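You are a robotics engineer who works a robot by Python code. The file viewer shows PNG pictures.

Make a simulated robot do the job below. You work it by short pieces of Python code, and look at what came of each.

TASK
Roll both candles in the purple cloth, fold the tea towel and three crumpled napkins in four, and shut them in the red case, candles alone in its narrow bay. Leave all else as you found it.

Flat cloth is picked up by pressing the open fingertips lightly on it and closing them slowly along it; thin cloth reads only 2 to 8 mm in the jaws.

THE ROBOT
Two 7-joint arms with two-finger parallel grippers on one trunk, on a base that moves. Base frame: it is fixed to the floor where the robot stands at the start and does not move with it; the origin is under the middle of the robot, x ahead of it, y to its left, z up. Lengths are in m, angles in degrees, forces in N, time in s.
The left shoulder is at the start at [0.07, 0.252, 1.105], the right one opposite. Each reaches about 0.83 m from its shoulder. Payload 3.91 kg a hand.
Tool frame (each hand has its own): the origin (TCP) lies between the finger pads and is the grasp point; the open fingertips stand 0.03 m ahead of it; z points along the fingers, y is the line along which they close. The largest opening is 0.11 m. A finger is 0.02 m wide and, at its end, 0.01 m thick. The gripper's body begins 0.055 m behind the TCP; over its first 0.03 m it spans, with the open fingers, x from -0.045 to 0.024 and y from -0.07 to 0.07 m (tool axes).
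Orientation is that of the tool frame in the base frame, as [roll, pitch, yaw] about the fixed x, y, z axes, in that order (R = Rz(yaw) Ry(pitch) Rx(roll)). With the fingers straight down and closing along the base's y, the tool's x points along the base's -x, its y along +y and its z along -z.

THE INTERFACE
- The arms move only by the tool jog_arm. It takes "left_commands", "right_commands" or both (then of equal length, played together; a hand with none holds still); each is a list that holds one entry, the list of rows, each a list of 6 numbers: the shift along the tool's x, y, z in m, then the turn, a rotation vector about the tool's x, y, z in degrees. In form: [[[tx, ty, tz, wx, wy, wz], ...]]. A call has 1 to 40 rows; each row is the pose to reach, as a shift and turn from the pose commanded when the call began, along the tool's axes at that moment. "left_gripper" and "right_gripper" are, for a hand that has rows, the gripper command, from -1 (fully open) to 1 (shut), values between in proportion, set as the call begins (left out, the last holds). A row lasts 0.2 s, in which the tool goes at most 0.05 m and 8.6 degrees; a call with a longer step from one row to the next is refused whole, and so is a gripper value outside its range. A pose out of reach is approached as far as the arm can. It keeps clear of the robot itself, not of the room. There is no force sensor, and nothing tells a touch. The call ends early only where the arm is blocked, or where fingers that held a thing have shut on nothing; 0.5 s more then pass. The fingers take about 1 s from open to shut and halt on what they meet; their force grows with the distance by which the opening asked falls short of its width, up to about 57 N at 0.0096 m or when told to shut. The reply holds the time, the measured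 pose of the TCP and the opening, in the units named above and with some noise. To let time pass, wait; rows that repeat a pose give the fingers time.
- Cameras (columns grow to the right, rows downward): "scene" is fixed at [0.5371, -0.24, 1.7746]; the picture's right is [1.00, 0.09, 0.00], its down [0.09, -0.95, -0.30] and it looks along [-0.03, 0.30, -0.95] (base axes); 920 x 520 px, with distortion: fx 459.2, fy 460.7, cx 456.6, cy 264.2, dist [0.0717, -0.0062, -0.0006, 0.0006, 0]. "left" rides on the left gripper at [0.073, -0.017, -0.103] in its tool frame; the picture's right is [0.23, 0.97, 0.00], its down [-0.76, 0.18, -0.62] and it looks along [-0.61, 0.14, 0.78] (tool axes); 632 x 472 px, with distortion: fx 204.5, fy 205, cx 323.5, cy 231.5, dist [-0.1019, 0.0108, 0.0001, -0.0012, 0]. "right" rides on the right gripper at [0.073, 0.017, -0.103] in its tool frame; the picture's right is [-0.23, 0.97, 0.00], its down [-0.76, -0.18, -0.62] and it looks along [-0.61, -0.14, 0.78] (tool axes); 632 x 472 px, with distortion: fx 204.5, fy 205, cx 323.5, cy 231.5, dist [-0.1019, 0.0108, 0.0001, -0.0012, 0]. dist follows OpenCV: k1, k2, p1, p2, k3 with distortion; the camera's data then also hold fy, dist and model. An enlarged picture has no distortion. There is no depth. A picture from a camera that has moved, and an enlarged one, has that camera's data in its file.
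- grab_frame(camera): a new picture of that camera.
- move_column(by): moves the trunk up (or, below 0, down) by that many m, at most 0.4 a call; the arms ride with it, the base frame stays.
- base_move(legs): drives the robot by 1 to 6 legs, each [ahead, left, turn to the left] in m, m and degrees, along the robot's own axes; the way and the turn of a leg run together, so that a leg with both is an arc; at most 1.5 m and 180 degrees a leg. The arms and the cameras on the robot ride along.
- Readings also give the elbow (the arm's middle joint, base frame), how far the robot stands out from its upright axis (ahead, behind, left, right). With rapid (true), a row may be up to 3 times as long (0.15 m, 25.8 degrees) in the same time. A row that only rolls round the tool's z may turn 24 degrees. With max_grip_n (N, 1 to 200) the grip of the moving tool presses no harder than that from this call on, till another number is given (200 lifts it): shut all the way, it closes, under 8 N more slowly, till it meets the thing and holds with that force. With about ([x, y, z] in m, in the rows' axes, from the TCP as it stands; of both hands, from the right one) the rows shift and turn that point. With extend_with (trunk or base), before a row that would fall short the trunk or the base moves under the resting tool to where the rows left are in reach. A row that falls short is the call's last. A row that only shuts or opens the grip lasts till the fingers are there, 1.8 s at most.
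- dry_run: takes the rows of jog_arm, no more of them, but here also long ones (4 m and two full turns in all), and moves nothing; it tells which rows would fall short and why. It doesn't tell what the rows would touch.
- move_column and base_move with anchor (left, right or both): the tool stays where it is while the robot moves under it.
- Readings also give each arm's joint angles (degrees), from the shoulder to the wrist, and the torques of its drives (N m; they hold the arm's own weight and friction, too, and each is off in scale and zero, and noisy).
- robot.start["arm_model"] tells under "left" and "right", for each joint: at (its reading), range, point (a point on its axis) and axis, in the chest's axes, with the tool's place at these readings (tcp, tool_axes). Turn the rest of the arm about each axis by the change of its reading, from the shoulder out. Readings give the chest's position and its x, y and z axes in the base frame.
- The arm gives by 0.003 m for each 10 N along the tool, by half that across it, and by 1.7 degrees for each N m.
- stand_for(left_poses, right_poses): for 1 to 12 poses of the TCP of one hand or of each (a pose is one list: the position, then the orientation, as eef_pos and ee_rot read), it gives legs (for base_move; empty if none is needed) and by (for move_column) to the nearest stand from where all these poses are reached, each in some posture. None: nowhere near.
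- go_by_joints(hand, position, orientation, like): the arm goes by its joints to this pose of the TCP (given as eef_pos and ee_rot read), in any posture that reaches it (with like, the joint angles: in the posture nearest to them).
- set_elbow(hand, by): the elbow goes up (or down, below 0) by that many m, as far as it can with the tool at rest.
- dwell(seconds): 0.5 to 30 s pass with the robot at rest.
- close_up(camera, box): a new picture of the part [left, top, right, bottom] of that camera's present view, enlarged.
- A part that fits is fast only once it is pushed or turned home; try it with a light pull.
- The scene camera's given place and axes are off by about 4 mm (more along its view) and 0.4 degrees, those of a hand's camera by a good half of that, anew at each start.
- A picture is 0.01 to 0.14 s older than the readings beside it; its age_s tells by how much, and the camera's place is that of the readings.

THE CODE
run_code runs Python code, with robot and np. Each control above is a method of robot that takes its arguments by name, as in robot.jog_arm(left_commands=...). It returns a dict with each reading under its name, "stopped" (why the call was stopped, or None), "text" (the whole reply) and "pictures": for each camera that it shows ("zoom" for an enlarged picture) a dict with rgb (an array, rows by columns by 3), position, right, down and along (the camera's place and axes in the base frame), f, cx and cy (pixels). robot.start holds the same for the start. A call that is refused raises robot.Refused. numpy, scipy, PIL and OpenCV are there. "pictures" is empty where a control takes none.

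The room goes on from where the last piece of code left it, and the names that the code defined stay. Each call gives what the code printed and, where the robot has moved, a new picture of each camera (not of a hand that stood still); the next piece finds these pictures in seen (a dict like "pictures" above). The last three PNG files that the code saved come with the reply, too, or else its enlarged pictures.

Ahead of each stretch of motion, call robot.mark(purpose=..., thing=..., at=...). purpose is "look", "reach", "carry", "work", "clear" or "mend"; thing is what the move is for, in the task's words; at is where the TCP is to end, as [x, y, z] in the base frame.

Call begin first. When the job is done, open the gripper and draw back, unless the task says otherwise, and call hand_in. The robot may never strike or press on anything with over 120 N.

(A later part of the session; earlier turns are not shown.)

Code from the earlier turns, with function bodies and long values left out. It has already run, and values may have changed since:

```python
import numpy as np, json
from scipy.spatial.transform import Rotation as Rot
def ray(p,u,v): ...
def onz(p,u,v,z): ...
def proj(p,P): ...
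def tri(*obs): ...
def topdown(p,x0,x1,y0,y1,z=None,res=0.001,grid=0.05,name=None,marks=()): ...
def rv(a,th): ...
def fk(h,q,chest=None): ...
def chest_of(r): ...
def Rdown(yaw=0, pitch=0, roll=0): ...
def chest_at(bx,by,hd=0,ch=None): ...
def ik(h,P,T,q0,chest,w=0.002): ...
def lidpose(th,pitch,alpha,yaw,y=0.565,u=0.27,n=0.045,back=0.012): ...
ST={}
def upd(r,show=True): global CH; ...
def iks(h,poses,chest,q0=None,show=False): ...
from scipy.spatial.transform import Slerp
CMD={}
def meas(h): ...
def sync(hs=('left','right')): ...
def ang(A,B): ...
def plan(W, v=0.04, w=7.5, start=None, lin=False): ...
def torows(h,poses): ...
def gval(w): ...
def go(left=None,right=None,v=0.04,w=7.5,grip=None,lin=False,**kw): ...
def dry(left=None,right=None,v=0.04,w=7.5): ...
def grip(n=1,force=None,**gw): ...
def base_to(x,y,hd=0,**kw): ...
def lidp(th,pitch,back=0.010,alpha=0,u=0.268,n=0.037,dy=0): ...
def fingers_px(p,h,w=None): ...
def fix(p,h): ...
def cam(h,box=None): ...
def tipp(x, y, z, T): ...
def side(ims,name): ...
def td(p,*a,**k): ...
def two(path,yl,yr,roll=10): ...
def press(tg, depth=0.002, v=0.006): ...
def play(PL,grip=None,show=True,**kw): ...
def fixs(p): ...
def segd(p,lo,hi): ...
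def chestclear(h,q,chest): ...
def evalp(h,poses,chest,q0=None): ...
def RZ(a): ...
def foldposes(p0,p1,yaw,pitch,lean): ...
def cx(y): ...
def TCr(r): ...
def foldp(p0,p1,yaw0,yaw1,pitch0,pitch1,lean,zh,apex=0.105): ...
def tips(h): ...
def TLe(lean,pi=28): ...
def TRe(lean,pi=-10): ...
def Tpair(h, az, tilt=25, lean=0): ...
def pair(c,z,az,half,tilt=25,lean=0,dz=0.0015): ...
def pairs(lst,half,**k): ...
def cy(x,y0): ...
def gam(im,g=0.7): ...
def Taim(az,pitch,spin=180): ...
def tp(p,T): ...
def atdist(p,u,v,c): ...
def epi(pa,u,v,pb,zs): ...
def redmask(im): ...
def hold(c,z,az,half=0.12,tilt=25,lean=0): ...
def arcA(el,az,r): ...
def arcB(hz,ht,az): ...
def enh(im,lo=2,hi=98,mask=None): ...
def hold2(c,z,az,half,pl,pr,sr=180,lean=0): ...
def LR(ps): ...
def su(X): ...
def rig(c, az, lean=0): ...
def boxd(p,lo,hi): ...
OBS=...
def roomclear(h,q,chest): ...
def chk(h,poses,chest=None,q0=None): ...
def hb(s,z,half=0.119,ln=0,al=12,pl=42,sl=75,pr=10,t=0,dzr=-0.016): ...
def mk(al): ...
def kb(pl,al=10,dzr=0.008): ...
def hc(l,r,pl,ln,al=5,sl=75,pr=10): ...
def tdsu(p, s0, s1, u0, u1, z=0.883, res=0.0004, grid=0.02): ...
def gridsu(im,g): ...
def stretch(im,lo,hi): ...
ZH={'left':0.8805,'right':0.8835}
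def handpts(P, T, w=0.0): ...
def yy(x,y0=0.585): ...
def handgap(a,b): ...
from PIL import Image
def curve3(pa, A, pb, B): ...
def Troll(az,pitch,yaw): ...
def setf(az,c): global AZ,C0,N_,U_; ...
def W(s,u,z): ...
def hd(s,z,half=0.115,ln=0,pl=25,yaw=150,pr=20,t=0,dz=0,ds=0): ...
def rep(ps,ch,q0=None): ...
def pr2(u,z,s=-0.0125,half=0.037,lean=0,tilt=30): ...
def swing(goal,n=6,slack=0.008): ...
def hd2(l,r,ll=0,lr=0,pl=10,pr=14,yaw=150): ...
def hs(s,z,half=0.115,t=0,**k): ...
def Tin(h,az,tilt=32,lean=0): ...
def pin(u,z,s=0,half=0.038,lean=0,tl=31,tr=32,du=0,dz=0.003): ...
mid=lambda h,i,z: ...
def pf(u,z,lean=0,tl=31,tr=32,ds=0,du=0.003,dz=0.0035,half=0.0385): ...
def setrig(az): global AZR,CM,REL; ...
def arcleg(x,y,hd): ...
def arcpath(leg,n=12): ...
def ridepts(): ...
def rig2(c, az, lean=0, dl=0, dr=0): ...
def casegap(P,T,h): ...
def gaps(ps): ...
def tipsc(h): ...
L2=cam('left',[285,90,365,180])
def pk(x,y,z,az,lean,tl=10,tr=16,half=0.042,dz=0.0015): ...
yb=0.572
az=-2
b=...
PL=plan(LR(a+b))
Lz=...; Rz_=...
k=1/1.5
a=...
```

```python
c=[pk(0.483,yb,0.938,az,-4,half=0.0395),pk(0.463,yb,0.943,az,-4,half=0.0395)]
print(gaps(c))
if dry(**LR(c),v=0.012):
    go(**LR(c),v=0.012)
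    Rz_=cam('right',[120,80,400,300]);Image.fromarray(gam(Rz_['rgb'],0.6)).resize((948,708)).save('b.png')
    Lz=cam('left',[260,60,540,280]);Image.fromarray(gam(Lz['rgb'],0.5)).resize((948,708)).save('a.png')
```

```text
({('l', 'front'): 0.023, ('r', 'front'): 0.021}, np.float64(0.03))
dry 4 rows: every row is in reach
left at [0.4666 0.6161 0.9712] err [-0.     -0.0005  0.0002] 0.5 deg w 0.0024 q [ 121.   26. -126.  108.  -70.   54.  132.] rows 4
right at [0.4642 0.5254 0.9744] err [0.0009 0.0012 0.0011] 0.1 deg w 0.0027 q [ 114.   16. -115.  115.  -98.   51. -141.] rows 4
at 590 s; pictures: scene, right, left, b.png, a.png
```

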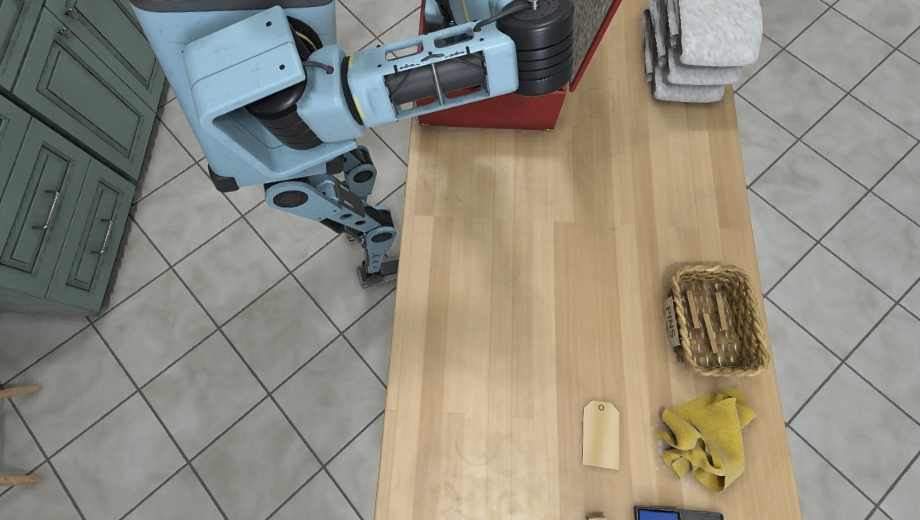

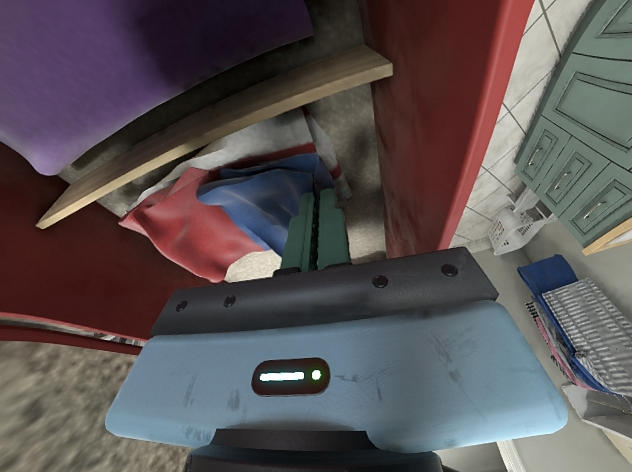

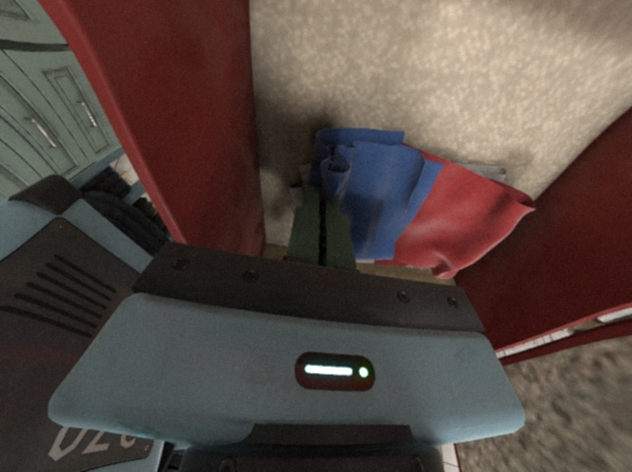

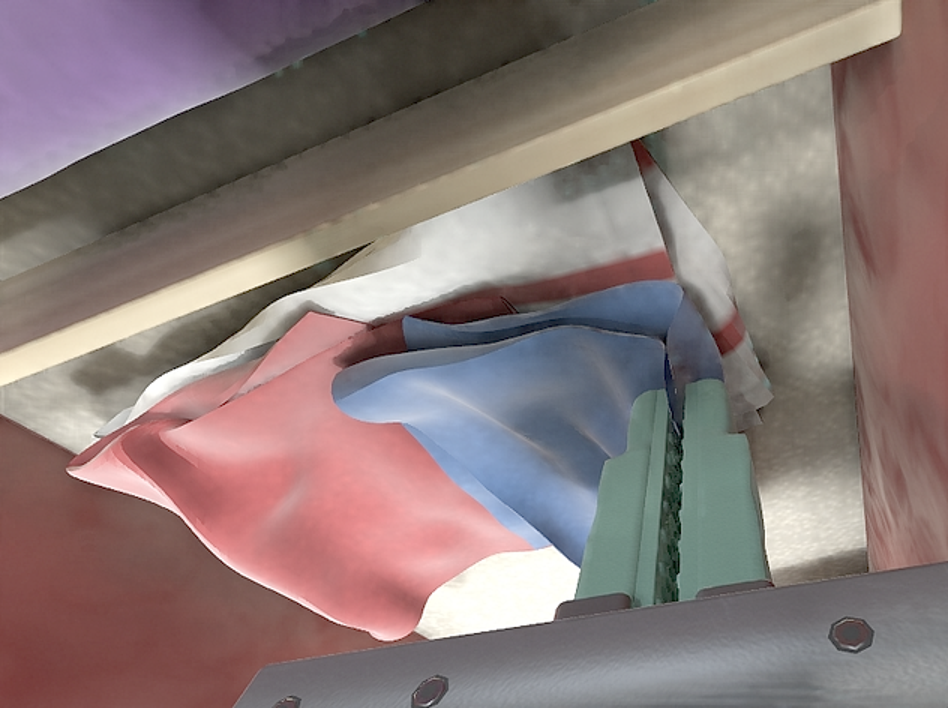

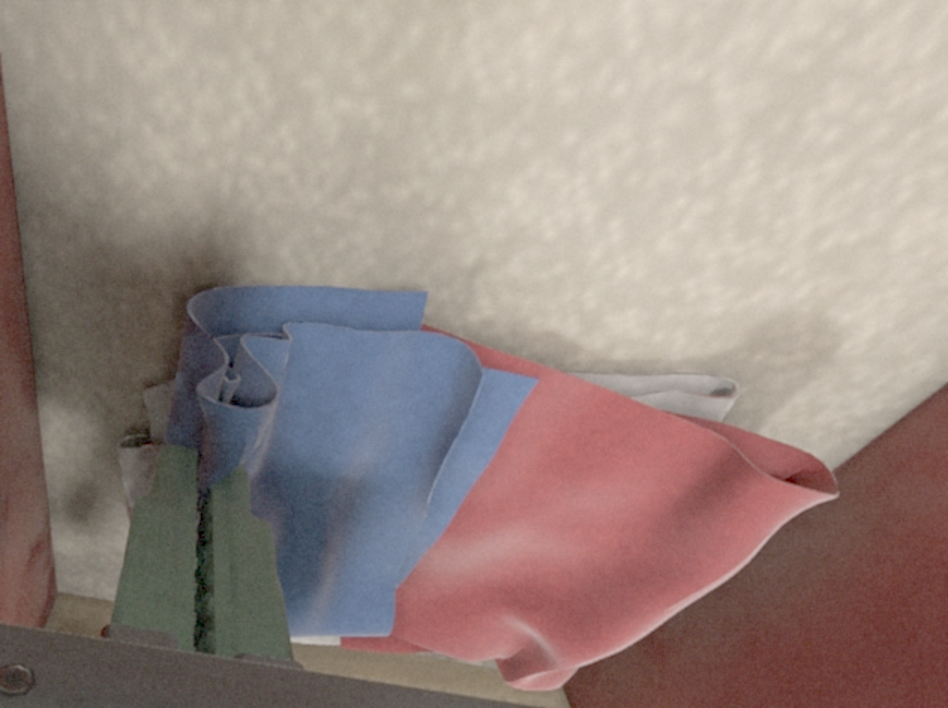

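```python
for nm,a,z in [('under corner',(427,293),0.90),('corner',(537,380),0.91),('top curl',(482,370),0.92),('top end right',(393,635),0.92),('bulge',(190,305),0.905)]: print(nm,onz(Lz,a[0]*k,a[1]*k,z).round(3))
for nm,a,z in [('under end',(405,325),0.907),('top end',(335,385),0.918),('bulge',(682,285),0.905)]: print(nm,onz(Rz_,a[0]*k,a[1]*k,z).round(3))
print(tri((Lz,537*k,380*k),(Rz_,530*k,549*k)))
L2=cam('left',[370,115,470,215]);Image.fromarray(gam(L2['rgb'],0.5)).resize((948,708)).save('a.png')
```

```text
under corner [0.516 0.659 0.9  ]
corner [0.553 0.647 0.91 ]
top curl [0.532 0.65  0.92 ]
top end right [0.562 0.533 0.92 ]
bulge [0.453 0.643 0.905]
under end [0.536 0.506 0.907]
top end [0.56  0.511 0.918]
bulge [0.457 0.522 0.905]
(array([0.5649, 0.641 , 0.8966]), [0.003, 0.003])
at 590 s; pictures: a.png
```

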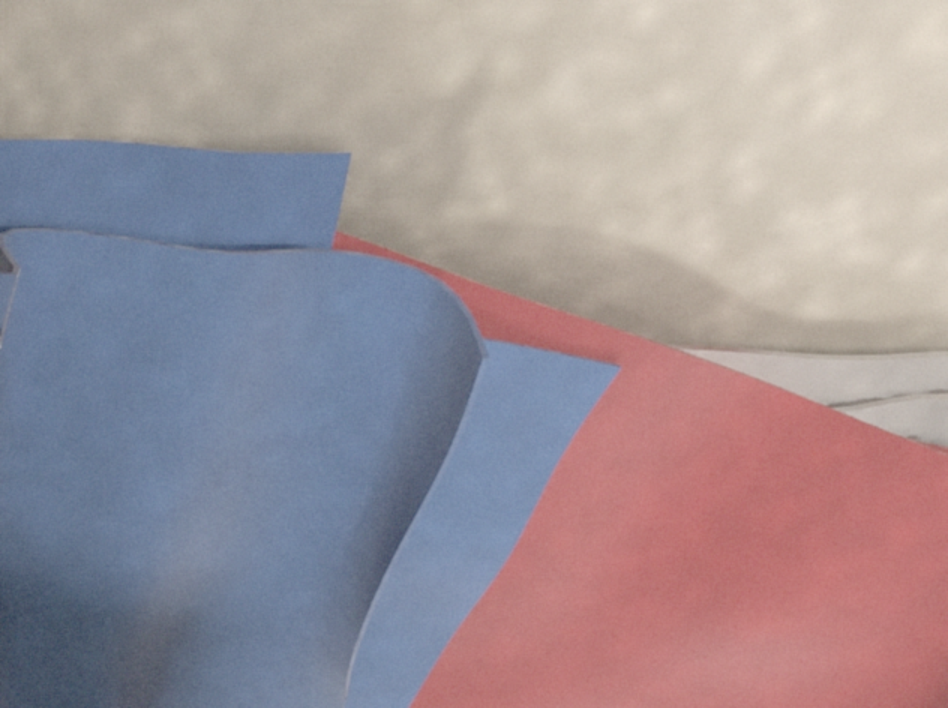

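```python
c=[pk(0.449,yb,0.928,az,-12,half=0.039)]
off=[pk(0.445,yb,0.95,az,-12,half=0.042),pk(0.455,yb,1.0,az,-8,half=0.046),pk(0.50,yb,1.09,az-4,0,half=0.05)]
print(gaps(c+off))
if dry(**LR(c+off),v=0.012):
    go(**LR(c),v=0.01)
    robot.mark(purpose='clear',thing='folded blue napkin',at=list(off[-1][0][0]))
    grip(left=0.016,right=0.016)
    go(**LR(off),v=[0.012,0.025,0.04])
    L=cam('left');R=cam('right')
    a=td(L,0.38,0.74,0.45,0.75,z=0.91,res=0.0006);b=td(R,0.38,0.74,0.45,0.75,z=0.91,res=0.0006);side([gam(a,0.65),gam(b,0.75)],'b.png')
    Lz=cam('left',[210,50,450,230]);Rz_=cam('right',[190,40,430,220]);side([gam(Lz['rgb'],0.55),gam(Rz_['rgb'],0.6)],'a.png')
```

```text
({('l', 'front'): 0.015, ('r', 'front'): 0.013}, np.float64(0.029))
dry 17 rows: every row is in reach
left at [0.4564 0.6167 0.9552] err [-0.0003  0.0007 -0.0002] 0.3 deg w 0.0024 q [ 118.   23. -126.  104.  -64.   60.  128.] rows 2
right at [0.4531 0.526  0.9593] err [-0.0002  0.0014  0.0016] 0.2 deg w 0.0027 q [ 109.   17. -114.  113.  -92.   48. -147.] rows 2
left at [0.4571 0.6169 0.9552] err [ 0.0004  0.0009 -0.0002] 0.3 deg w 0.0162 q [ 118.   23. -126.  103.  -64.   60.  128.] rows 1
right at [0.454  0.5253 0.9578] err [0.0007 0.0007 0.0001] 0.2 deg w 0.0157 q [ 109.   17. -114.  113.  -92.   48. -148.] rows 1
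left at [0.5062 0.6276 1.1185] err [0.0004 0.0007 0.0005] 0.2 deg w 0.0162 q [ 132.   28. -115.  101.  -58.   70.  121.] rows 7
right at [0.4939 0.5147 1.1203] err [-0.      0.0006 -0.    ] 0.1 deg w 0.0157 q [ 129.   22. -104.  116.  -79.   63. -147.] rows 7
at 593 s; pictures: scene, right, left, b.png, a.png
```

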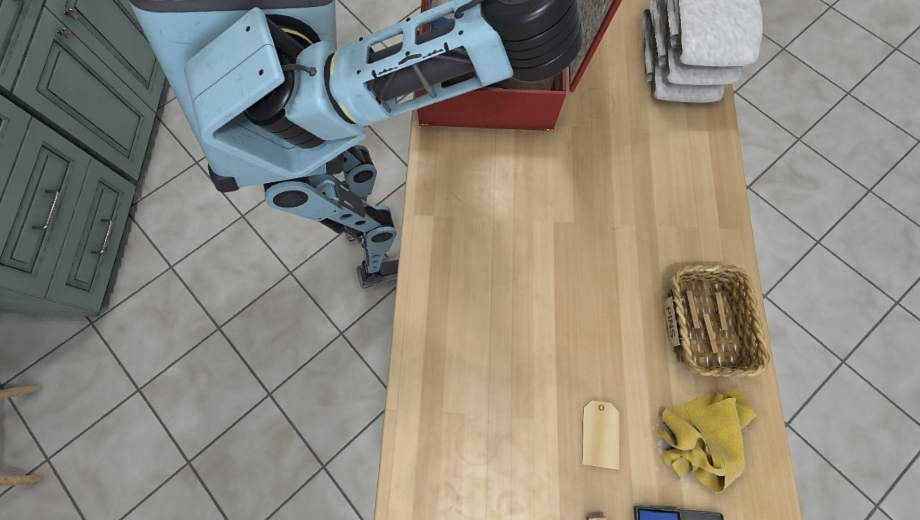

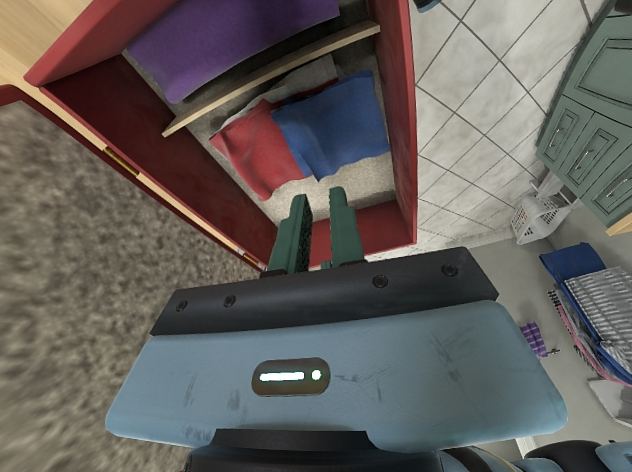

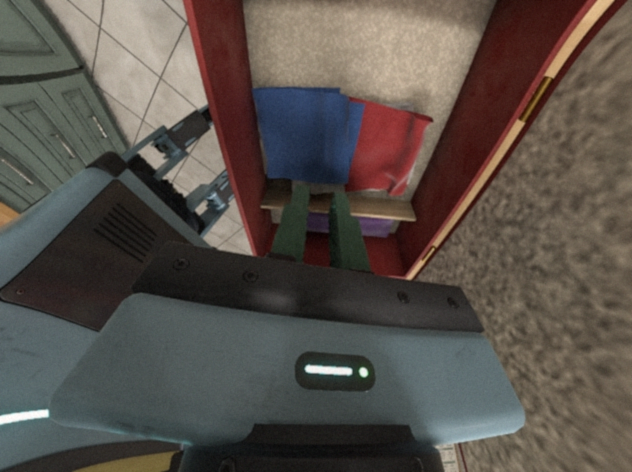

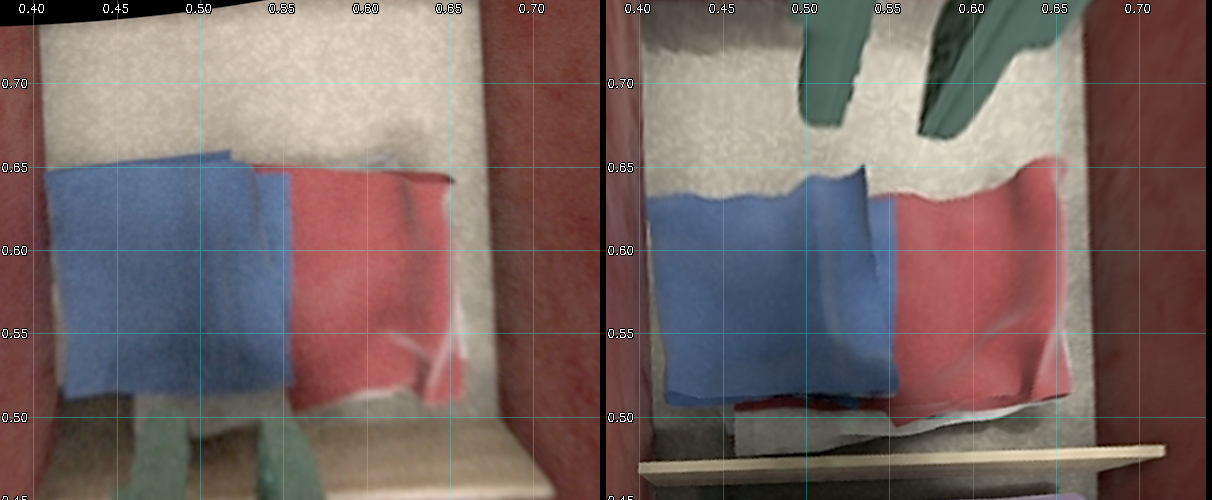

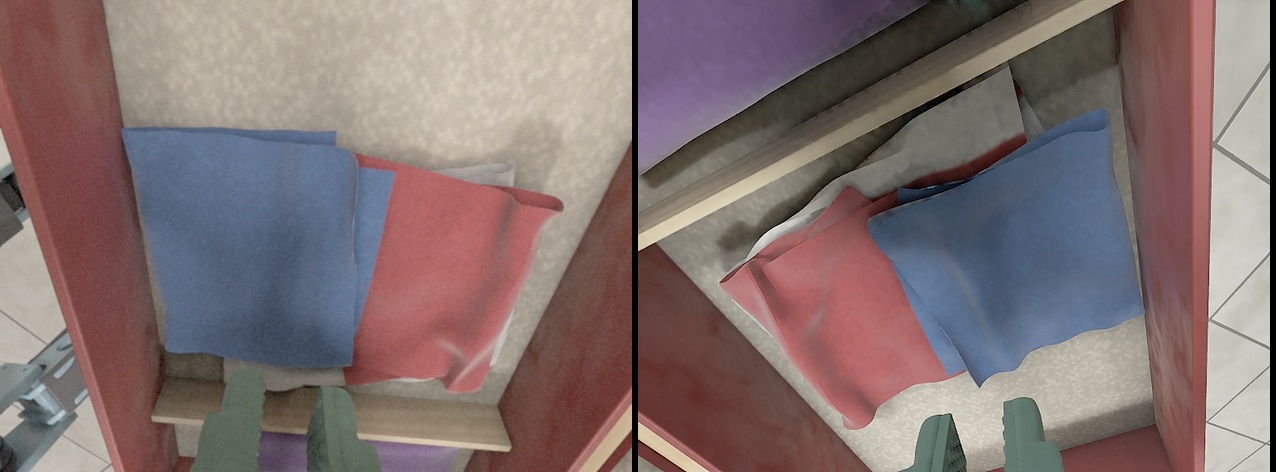

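```python
Sy=cam('scene',[645,378,770,502]);Image.fromarray(Sy['rgb'][:,190:730]).resize((1080,1036)).save('a.png')
Image.fromarray(td(Sy,0.86,1.10,-0.36,-0.12,z=0.895,res=0.0003,grid=0.02)).save('b.png')
```

```text
at 593 s; pictures: a.png, b.png
```

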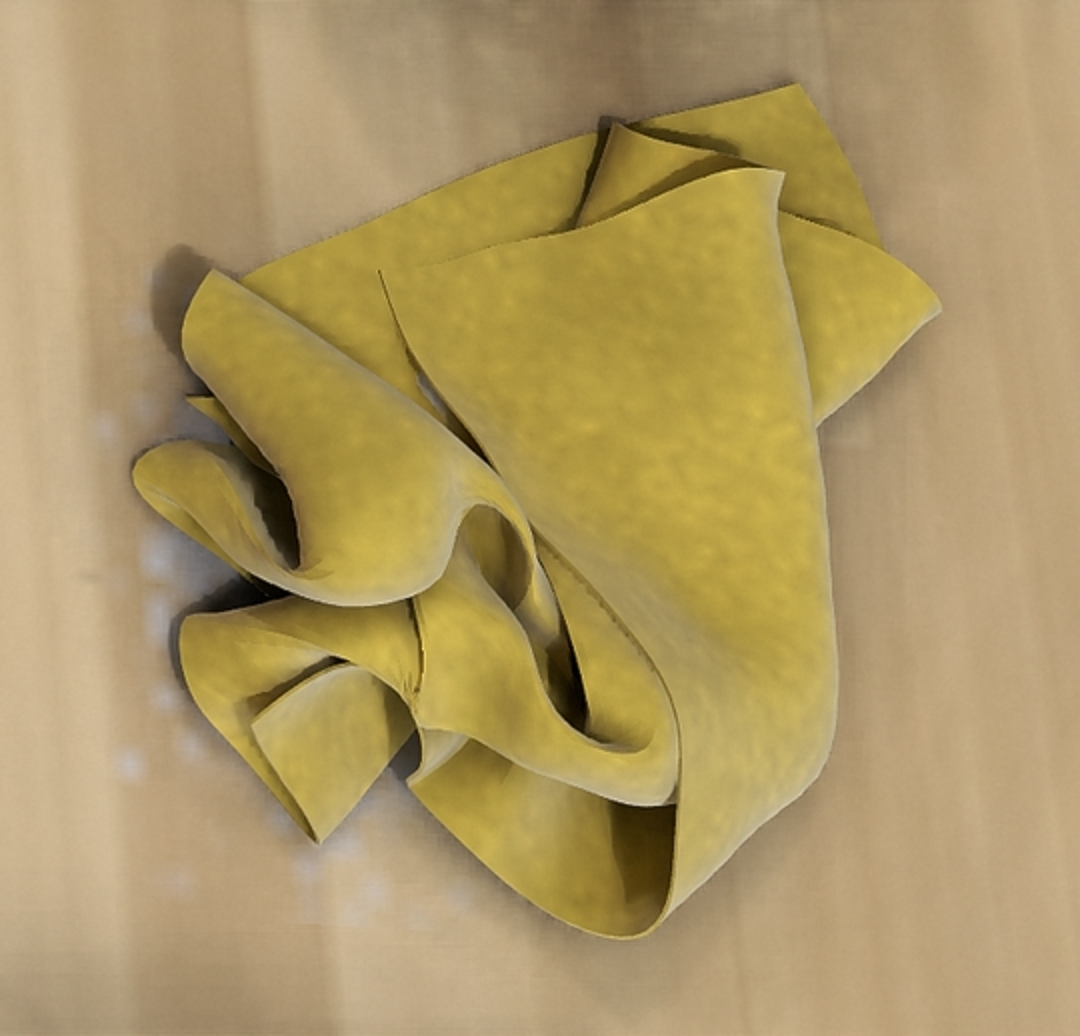

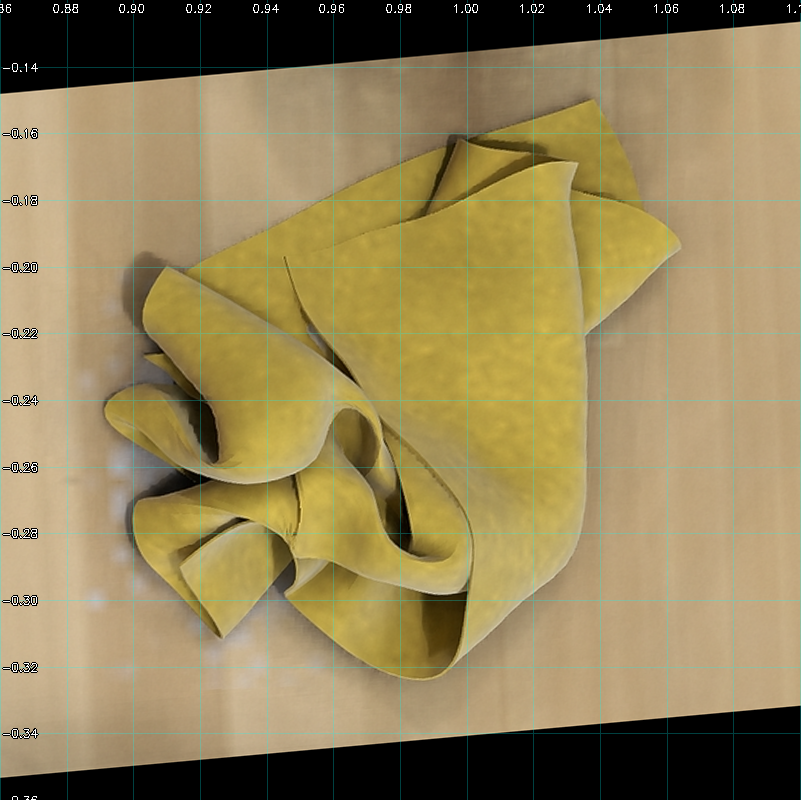

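```python
def legs_to(way):
    keep=list(ST['robot x, y, heading']);legs=[];path=[]
    bx,by,bh=keep;Q=(RZ(-bh)@(ridepts()-[bx,by,0]).T).T
    for w in way:
        l=arcleg(*w);legs.append(l);path+=arcpath(l,6);ST['robot x, y, heading']=list(w)
    ST['robot x, y, heading']=keep
    m={k:round(float(min(boxd(p,*OBS[k]) for x,y,a in path for p in (RZ(a)@Q.T).T+[x,y,0])),3) for k in('lid','case','basket')}
    return legs,m
for way in [[(0.235,-0.01,0)],[(0.16,0.14,10),(0.235,-0.01,0)]]:
    legs,m=legs_to(way);print(m)
    if min(m.values())>0.04: break
robot.mark(purpose='reach',thing='yellow napkin',at=[0.93,-0.26,0.93])
r=upd(robot.base_move(legs=legs));sync();print(len(legs),ST['robot x, y, heading'],tips('left'),tips('right'))
```

```text
{'lid': 0.0, 'case': 0.164, 'basket': 0.271}
{'lid': 0.021, 'case': 0.164, 'basket': 0.271}
t 597.6 stopped None base [0.2294, -0.01, -0.5] chest [0.2365, -0.0073, 1.24] bow 13.4
  left [0.6681, 0.0835, 1.1179] [-180.0, 10.1, 58.5] w 0.0162 q [132.2, 27.7, -115.5, 101.3, -57.7, 69.8, 121.1]
  right [0.6088, -0.0128, 1.1204] [-179.9, 15.9, -121.3] w 0.0157 q [128.7, 21.6, -104.2, 115.9, -79.2, 62.8, -147.1]
2 [0.2294, -0.01, -0.5] [0.6654 0.079  1.0884] [ 0.6131 -0.0058  1.0915]
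at 598 s; pictures: scene, right, left
```

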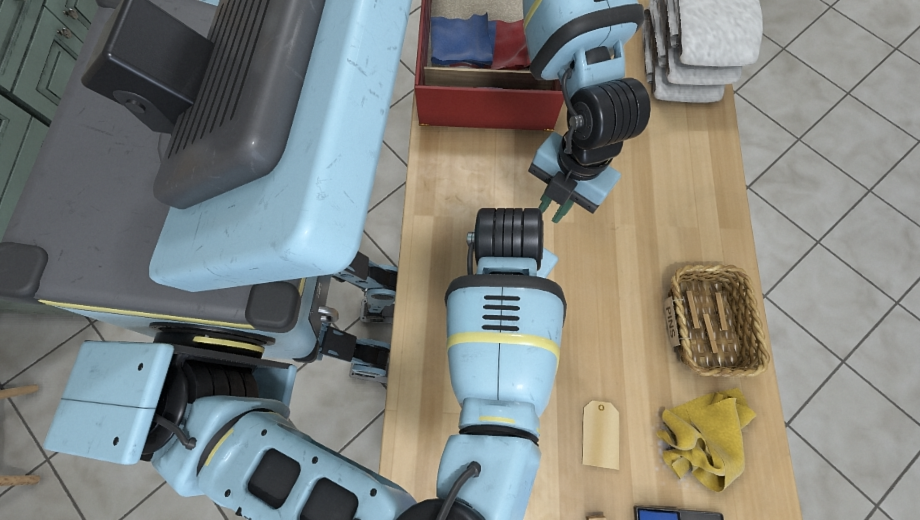

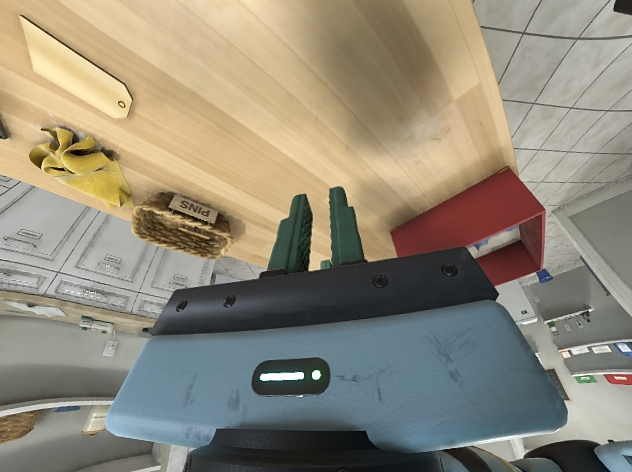

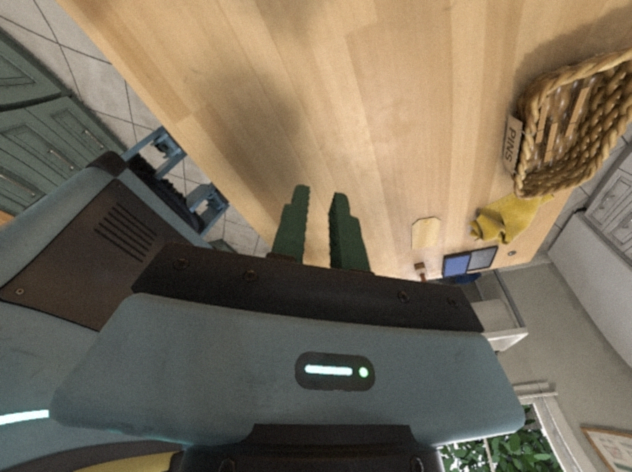

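```python
Ry=cam('right',[20,115,140,215]);Ly=cam('left',[462,185,562,255])
side([gam(Ry['rgb'],0.8),gam(Ly['rgb'],0.7)],'a.png')
```

```text
at 598 s; pictures: a.png
```

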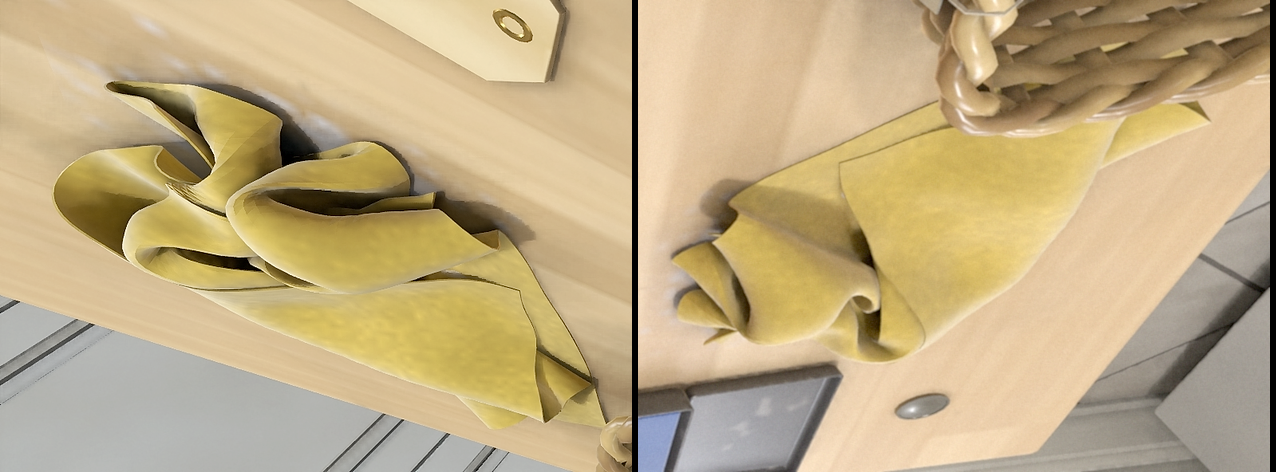

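```python
T=Taim(8,44);G=(0.984,-0.219)
Rg=[tp((0.72,-0.13,1.08),Slerp([0,1],Rot.from_matrix([CMD['right'][1],T]))(0.5).as_matrix()),tp((0.90,-0.225,1.0),T),tipp(G[0]-0.012,G[1]-0.002,0.935,T)]
TLw=Taim(-72,78)
SLl=Slerp([0,1],Rot.from_matrix([CMD['left'][1],Taim(-72,30)]))
Lg=[tp((0.66,0.11,1.12),SLl(0.5).as_matrix()),tp((0.655,0.10,1.15),Taim(-72,38)),tp((0.65,0.09,1.17),TLw)]
PL=plan({'left':Lg,'right':Rg},w=8)
print(ang(CMD['left'][1],Taim(-72,30)),chk('left',PL['left']),chk('right',PL['right']+[tipp(*G,0.885,T)]),min(handgap(a,b) for a,b in zip(PL['left'],PL['right'])))
print('basket',min(boxd(p,*OBS['basket']) for p in handpts(*tipp(*G,0.885,T))))
dry(right=Rg+[tipp(*G,0.885,T)]);dry(left=Lg,right=Rg)
```

```text
133.681717082506 ({'lid': 0.072}, array([ 93.,  70., -82., 129., -51.,  18., -44.]), array([0.4 , 0.54, 1.21])) ({'table': 0.029, 'basket': 0.015}, array([ 103.,   10., -145.,   53., -162.,   11., -170.]), array([ 0.58, -0.31,  1.21])) 0.048
basket 0.024916547978429623
dry 23 rows: right hand would fall short: row 4, 5, 6, 7, 8, 9, 10, 11, 12, 13, 14, 15, 16, 17, 18, 19, 20, 21, 22, 23 (row 4: joint 7 at its end (1 is at the shoulder); short by 0.012 m and 6.0 degrees; another posture of the arm reaches the last pose; with extend_with the robot looks for a place from which the rows are in reach)
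dry 25 rows: right hand would fall short: row 4, 5, 6, 7, 8, 9, 10, 11, 12, 13, 14, 15, 16, 17, 18, 19, 20, 21, 22, 23, 24, 25 (row 4: joint 7 at its end (1 is at the shoulder); short by 0.012 m and 5.0 degrees; another posture of the arm reaches the last pose; with extend_with the robot looks for a place from which the rows are in reach)
at 598 s; pictures: scene
```

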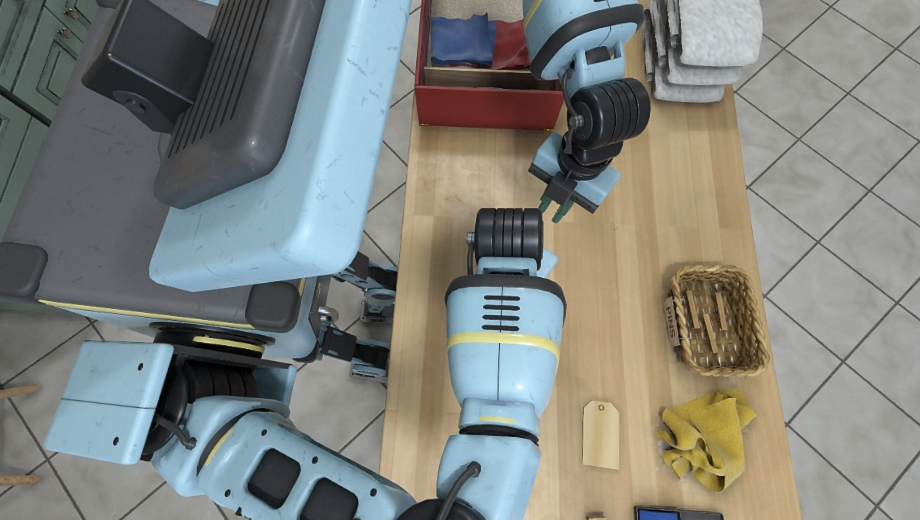

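```python
Rg=[tp((0.68,-0.10,1.08),Troll(8,8,160)),tp((0.78,-0.19,1.05),Troll(8,22,80)),tp((0.89,-0.225,1.0),Troll(8,38,10)),tipp(G[0]-0.02,G[1]-0.003,0.945,T)]
Lg=[tp((0.665,0.10,1.11),Troll(-72,14,85)),tp((0.66,0.11,1.135),Troll(-72,30,30)),tp((0.655,0.10,1.16),Taim(-72,60)),tp((0.65,0.09,1.17),TLw)]
PL=plan({'left':Lg,'right':Rg},w=8.4)
print(chk('left',PL['left']),chk('right',PL['right']+[tipp(*G,0.885,T)]),min(handgap(a,b) for a,b in zip(PL['left'],PL['right'])))
ok=dry(right=Rg+[tipp(*G,0.885,T)]) and dry(left=Lg,right=Rg)
if ok:
    robot.mark(purpose='reach',thing='yellow napkin',at=list(tipp(*G,0.885,T)[0]))
    go(left=Lg,right=Rg,w=8.4,grip=dict(right=0.044,left=0.03))
    R=cam('right');Ry=cam('right',[200,120,460,300]);Image.fromarray(gam(Ry['rgb'],0.85)).resize((948,708)).save('a.png')
    Image.fromarray(td(R,0.88,1.10,-0.34,-0.12,z=0.886,res=0.0003,grid=0.02,marks=[G])).save('b.png')
```

```text
({'lid': 0.069}, array([ 93.,  70., -82., 129., -51.,  18., -44.]), array([0.4 , 0.54, 1.21])) ({'table': 0.038, 'basket': 0.045}, array([  96.,   18., -118.,   49., -108.,   24.,   46.]), array([ 0.57, -0.34,  1.18])) 0.03
dry 35 rows: right hand would fall short: row 26 (row 26: joint 7 at its end (1 is at the shoulder); short by 0.007 m and 201.0 degrees; another posture of the arm reaches the last pose; with extend_with the robot looks for a place from which the rows are in reach)
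at 598 s; pictures: scene
```

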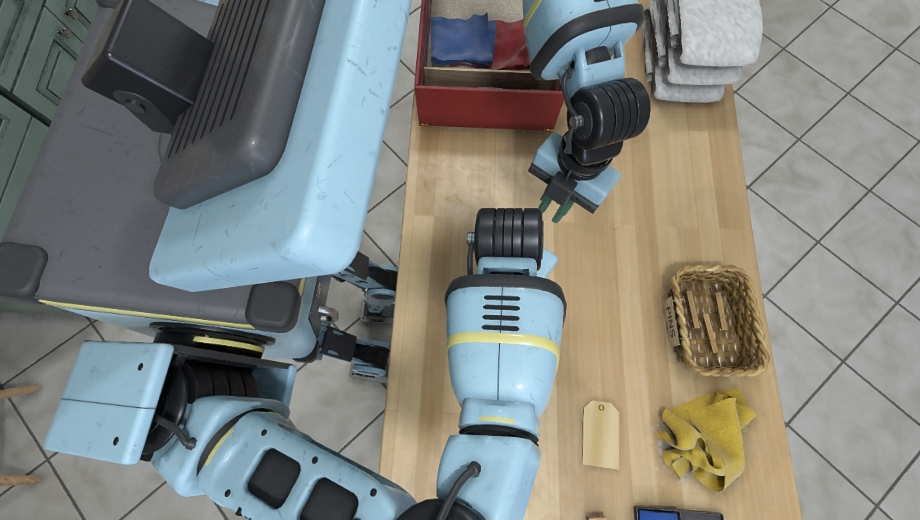

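```python
Lg[0]=tp((0.665,0.125,1.115),Troll(-72,16,85))
PL=plan({'left':Lg,'right':Rg},w=8.4);N=len(PL['left']);n1=N//2
print(N,min(handgap(a,b) for a,b in zip(PL['left'],PL['right'])))
A={h:PL[h][:n1] for h in PL};B={h:PL[h][n1:] for h in PL}
t=robot.dry_run(**{h+'_commands':[torows(h,A[h])] for h in A})['text'];print(t)
if t.startswith('every'):
    robot.mark(purpose='reach',thing='yellow napkin',at=list(tipp(*G,0.885,T)[0]))
    play(A,dict(right=0.044,left=0.03),show=False)
    t=robot.dry_run(**{h+'_commands':[torows(h,B[h])] for h in B})['text'];print(t)
    if t.startswith('every'):
        play(B)
        R=cam('right');Ry=cam('right',[200,120,460,300]);Image.fromarray(gam(Ry['rgb'],0.85)).resize((948,708)).save('a.png')
        Image.fromarray(td(R,0.88,1.10,-0.34,-0.12,z=0.886,res=0.0003,grid=0.02,marks=[G])).save('b.png')
```

```text
30 0.047
every row is in reach
every row is in reach
left at [0.6414 0.1178 1.1771] err [ 0.0005 -0.0001  0.0009] 0.1 deg w 0.0302 q [ 93.  70. -82. 129. -50.  18. -45.] rows 15
right at [ 0.9437 -0.2254  0.9733] err [ 0.0003 -0.0005 -0.0002] 0.2 deg w 0.0435 q [ 104.   26. -116.   64. -115.   32.   53.] rows 15
at 605 s; pictures: scene, right, left, a.png, b.png
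```

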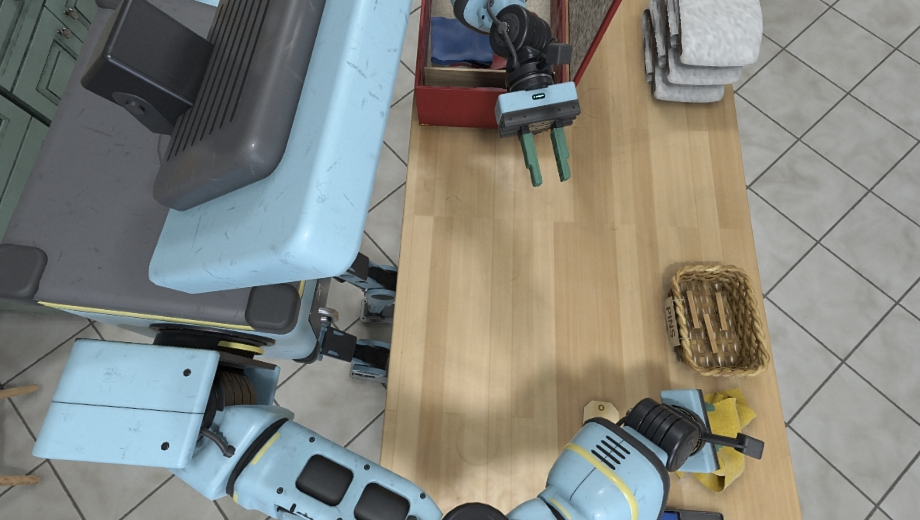

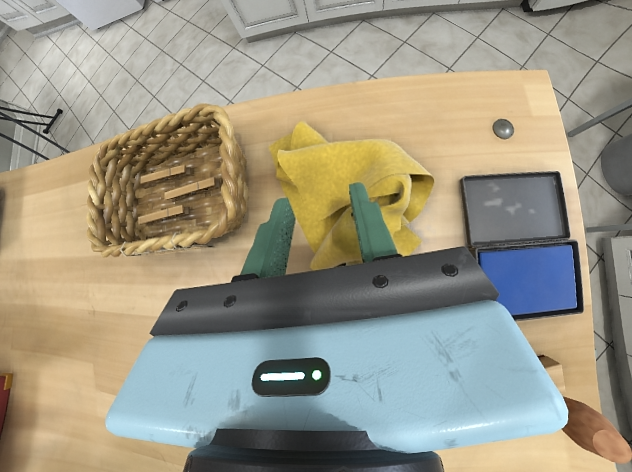

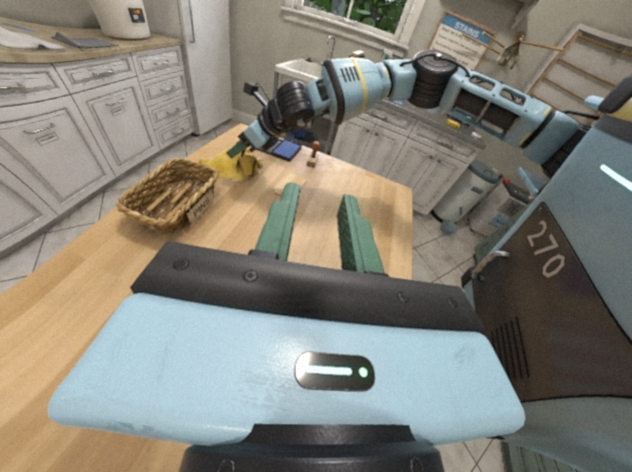

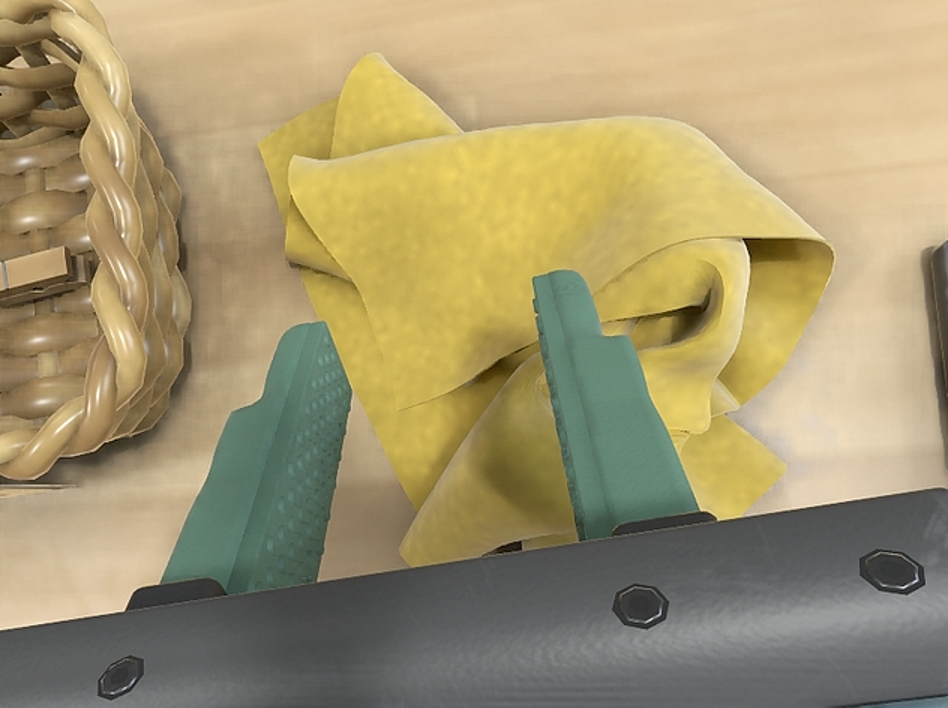

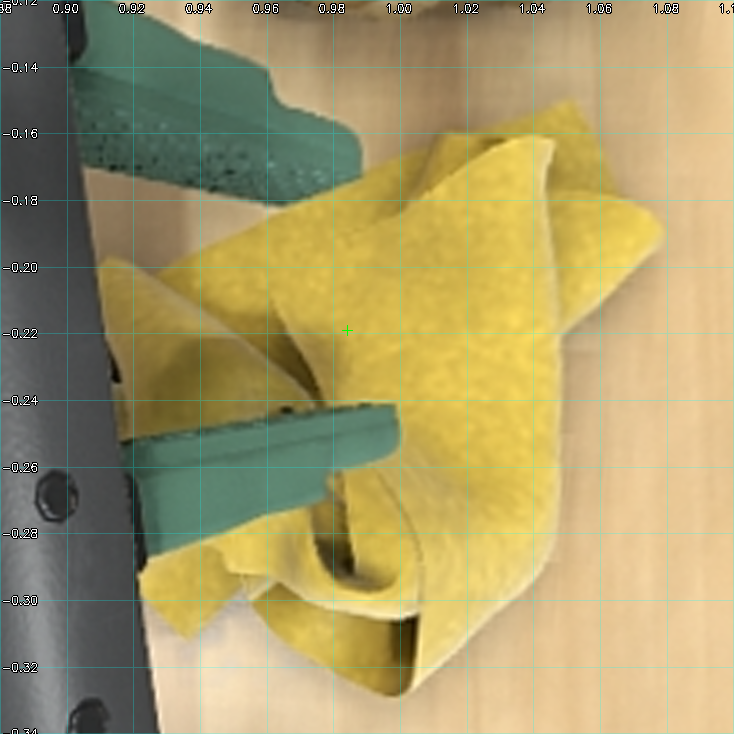

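```python
T=Taim(4,37);G=(0.998,-0.215)
print('basket',min(boxd(p,*OBS['basket']) for p in handpts(*tipp(*G,0.885,T))))
if dry(right=[tipp(G[0]-0.003,G[1],0.905,T),tipp(*G,0.88,T)]):
    go(right=[tipp(G[0]-0.003,G[1],0.905,T)],v=0.025,show=False)
    z0=ZH['right'];ZH['right']=0.8855;press({'right':(G[0],G[1],T)},depth=0.001);ZH['right']=z0
    Ry=cam('right',[200,120,460,300]);Image.fromarray(gam(Ry['rgb'],0.85)).resize((948,708)).save('a.png')
```

```text
basket 0.018394328173709194
dry 2 rows: every row is in reach
give {'right': np.float64(0.0002)}
give {'right': np.float64(0.0019)}
right tips [ 0.9982 -0.2152  0.8905] low corner z 0.8845
at 607 s; pictures: scene, right, a.png
```

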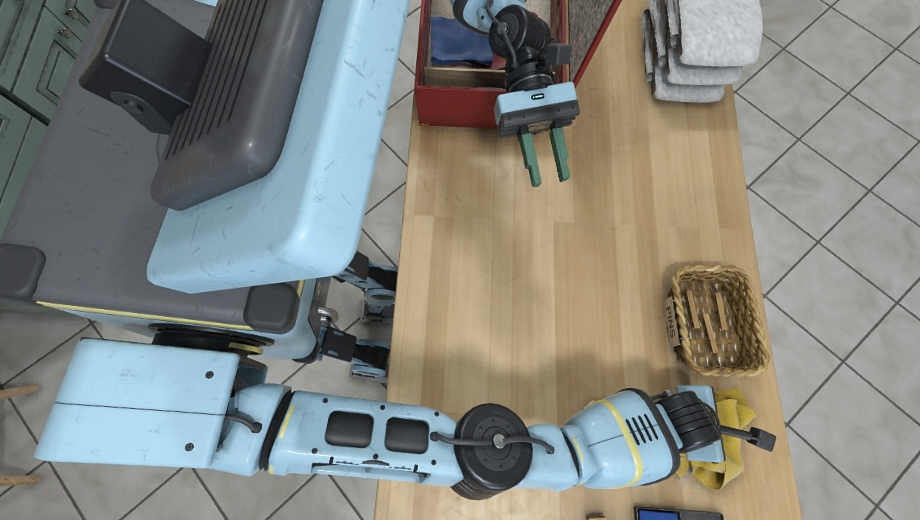

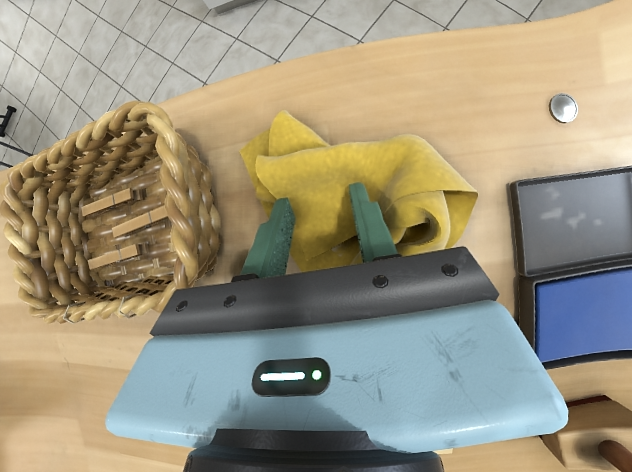

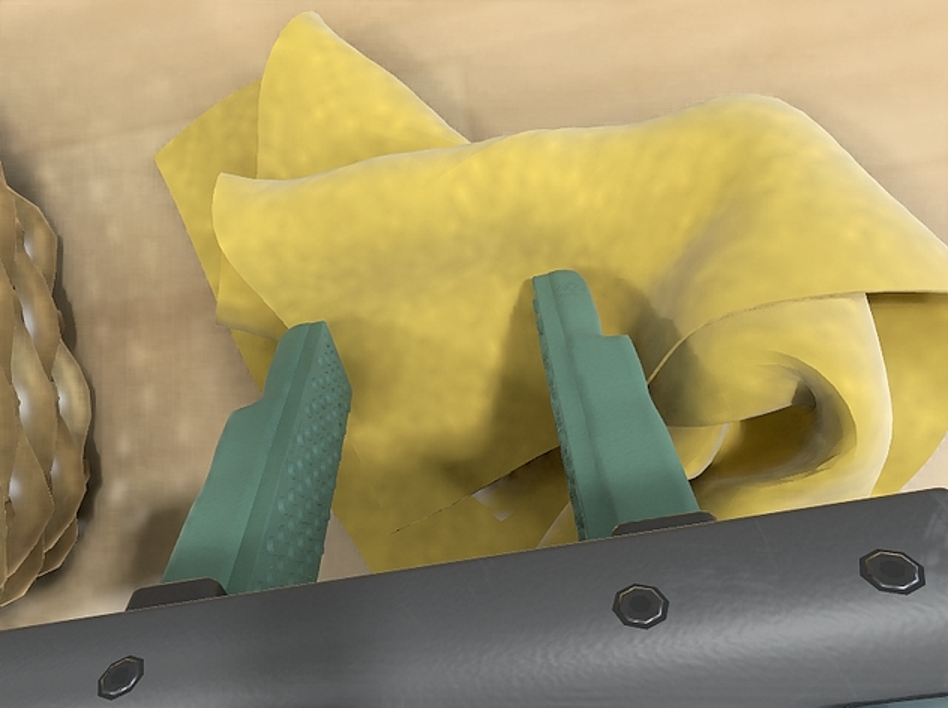

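```python
grip(right=0,force=7);grip(right=0,force=40)
t0=tipsc('right')
Rg=[tp(t0+[-0.003,-0.002,0.03],T),tp(t0+[-0.02,-0.02,0.12],Taim(4,44))]
robot.mark(purpose='carry',thing='yellow napkin',at=[0.70,-0.12,1.35])
if dry(right=Rg):
    go(right=Rg,v=[0.015,0.03])
    Ly=cam('left',[170,70,300,200]);Ry=cam('right',[200,120,460,300]);side([gam(Ly['rgb'],0.7),gam(Ry['rgb'],0.85)],'a.png')
```

```text
right at [ 0.9806 -0.2165  0.9144] err [ 0.0006 -0.0002  0.0019] 0.3 deg w 0.0032 q [  92.    8. -108.   26.  -92.   36.   22.] rows 1
right at [ 0.9804 -0.2164  0.9144] err [ 0.0004 -0.0001  0.0019] 0.5 deg w 0.0022 q [  92.    8. -108.   27.  -92.   35.   23.] rows 1
dry 4 rows: every row is in reach
right at [ 0.9572 -0.2364  1.0299] err [-0.      0.0001 -0.0002] 0.3 deg w 0.0022 q [ 110.   25. -117.   64. -108.   37.   51.] rows 6
at 613 s; pictures: scene, right, a.png
```

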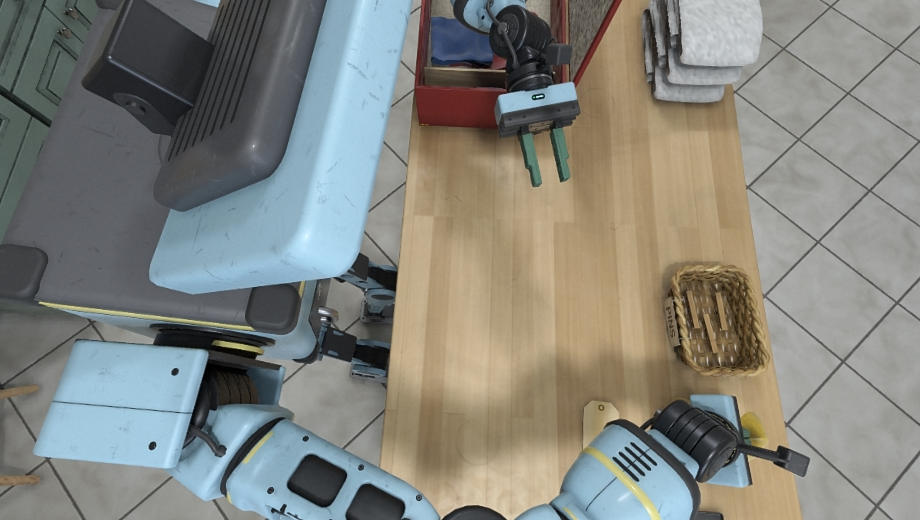

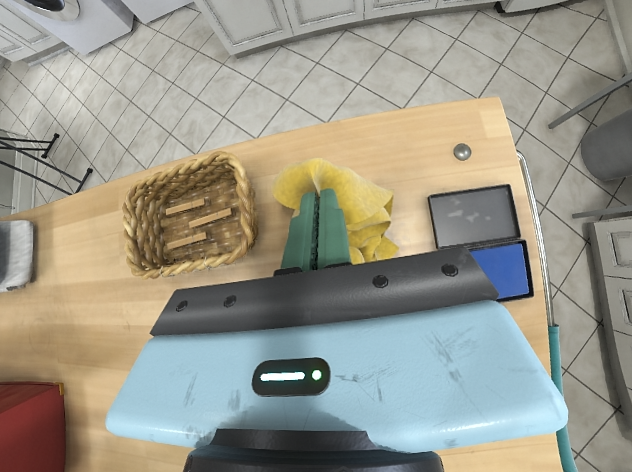

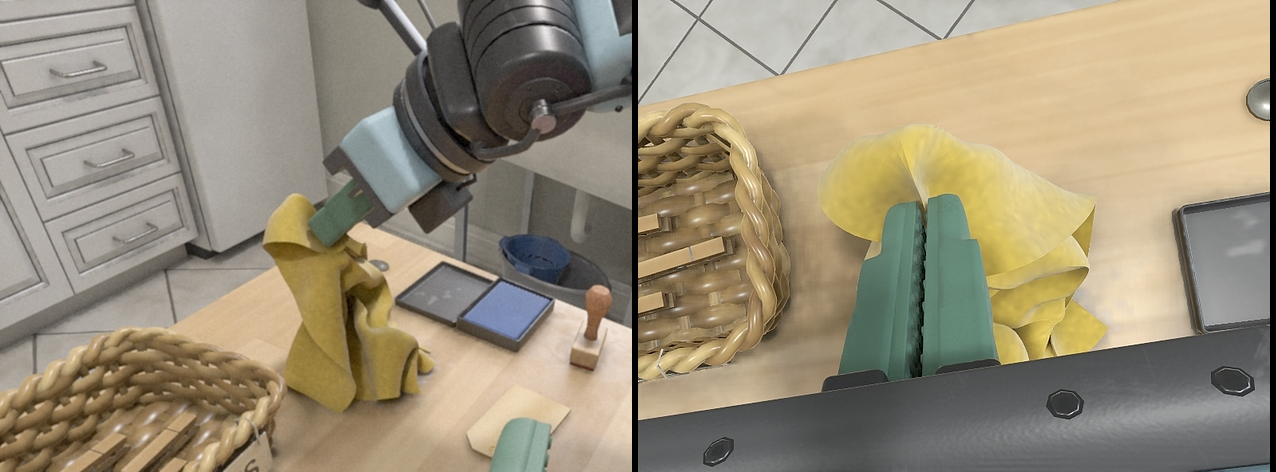

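```python
Rg=[tp((0.965,-0.235,1.16),Taim(6,54)),tp((0.92,-0.23,1.29),Taim(12,58)),tp((0.80,-0.19,1.35),Taim(30,57)),tp((0.69,-0.15,1.36),Taim(50,55))]
PL=plan({'right':Rg});print(chk('right',PL['right']))
if dry(right=Rg):
    go(right=Rg,v=0.035)
    upd(robot.dwell(seconds=2.5),False)
    Lz=cam('left',[200,0,440,220]);Image.fromarray(gam(Lz['rgb'],0.7)).resize((948,708)).save('a.png')
    Sz=cam('scene',[500,250,720,440]);Image.fromarray(Sz['rgb']).save('sz.png')
```

```text
({}, array([143.,  56., -92., 112., -67.,  55.,  12.]), array([ 0.41, -0.52,  1.37]))
dry 14 rows: every row is in reach
right at [ 0.6742 -0.1696  1.3766] err [-0.     -0.0008 -0.0006] 0.3 deg w 0.0022 q [143.  56. -93. 112. -67.  55.  12.] rows 16
at 620 s; pictures: scene, right, a.png, sz.png
```

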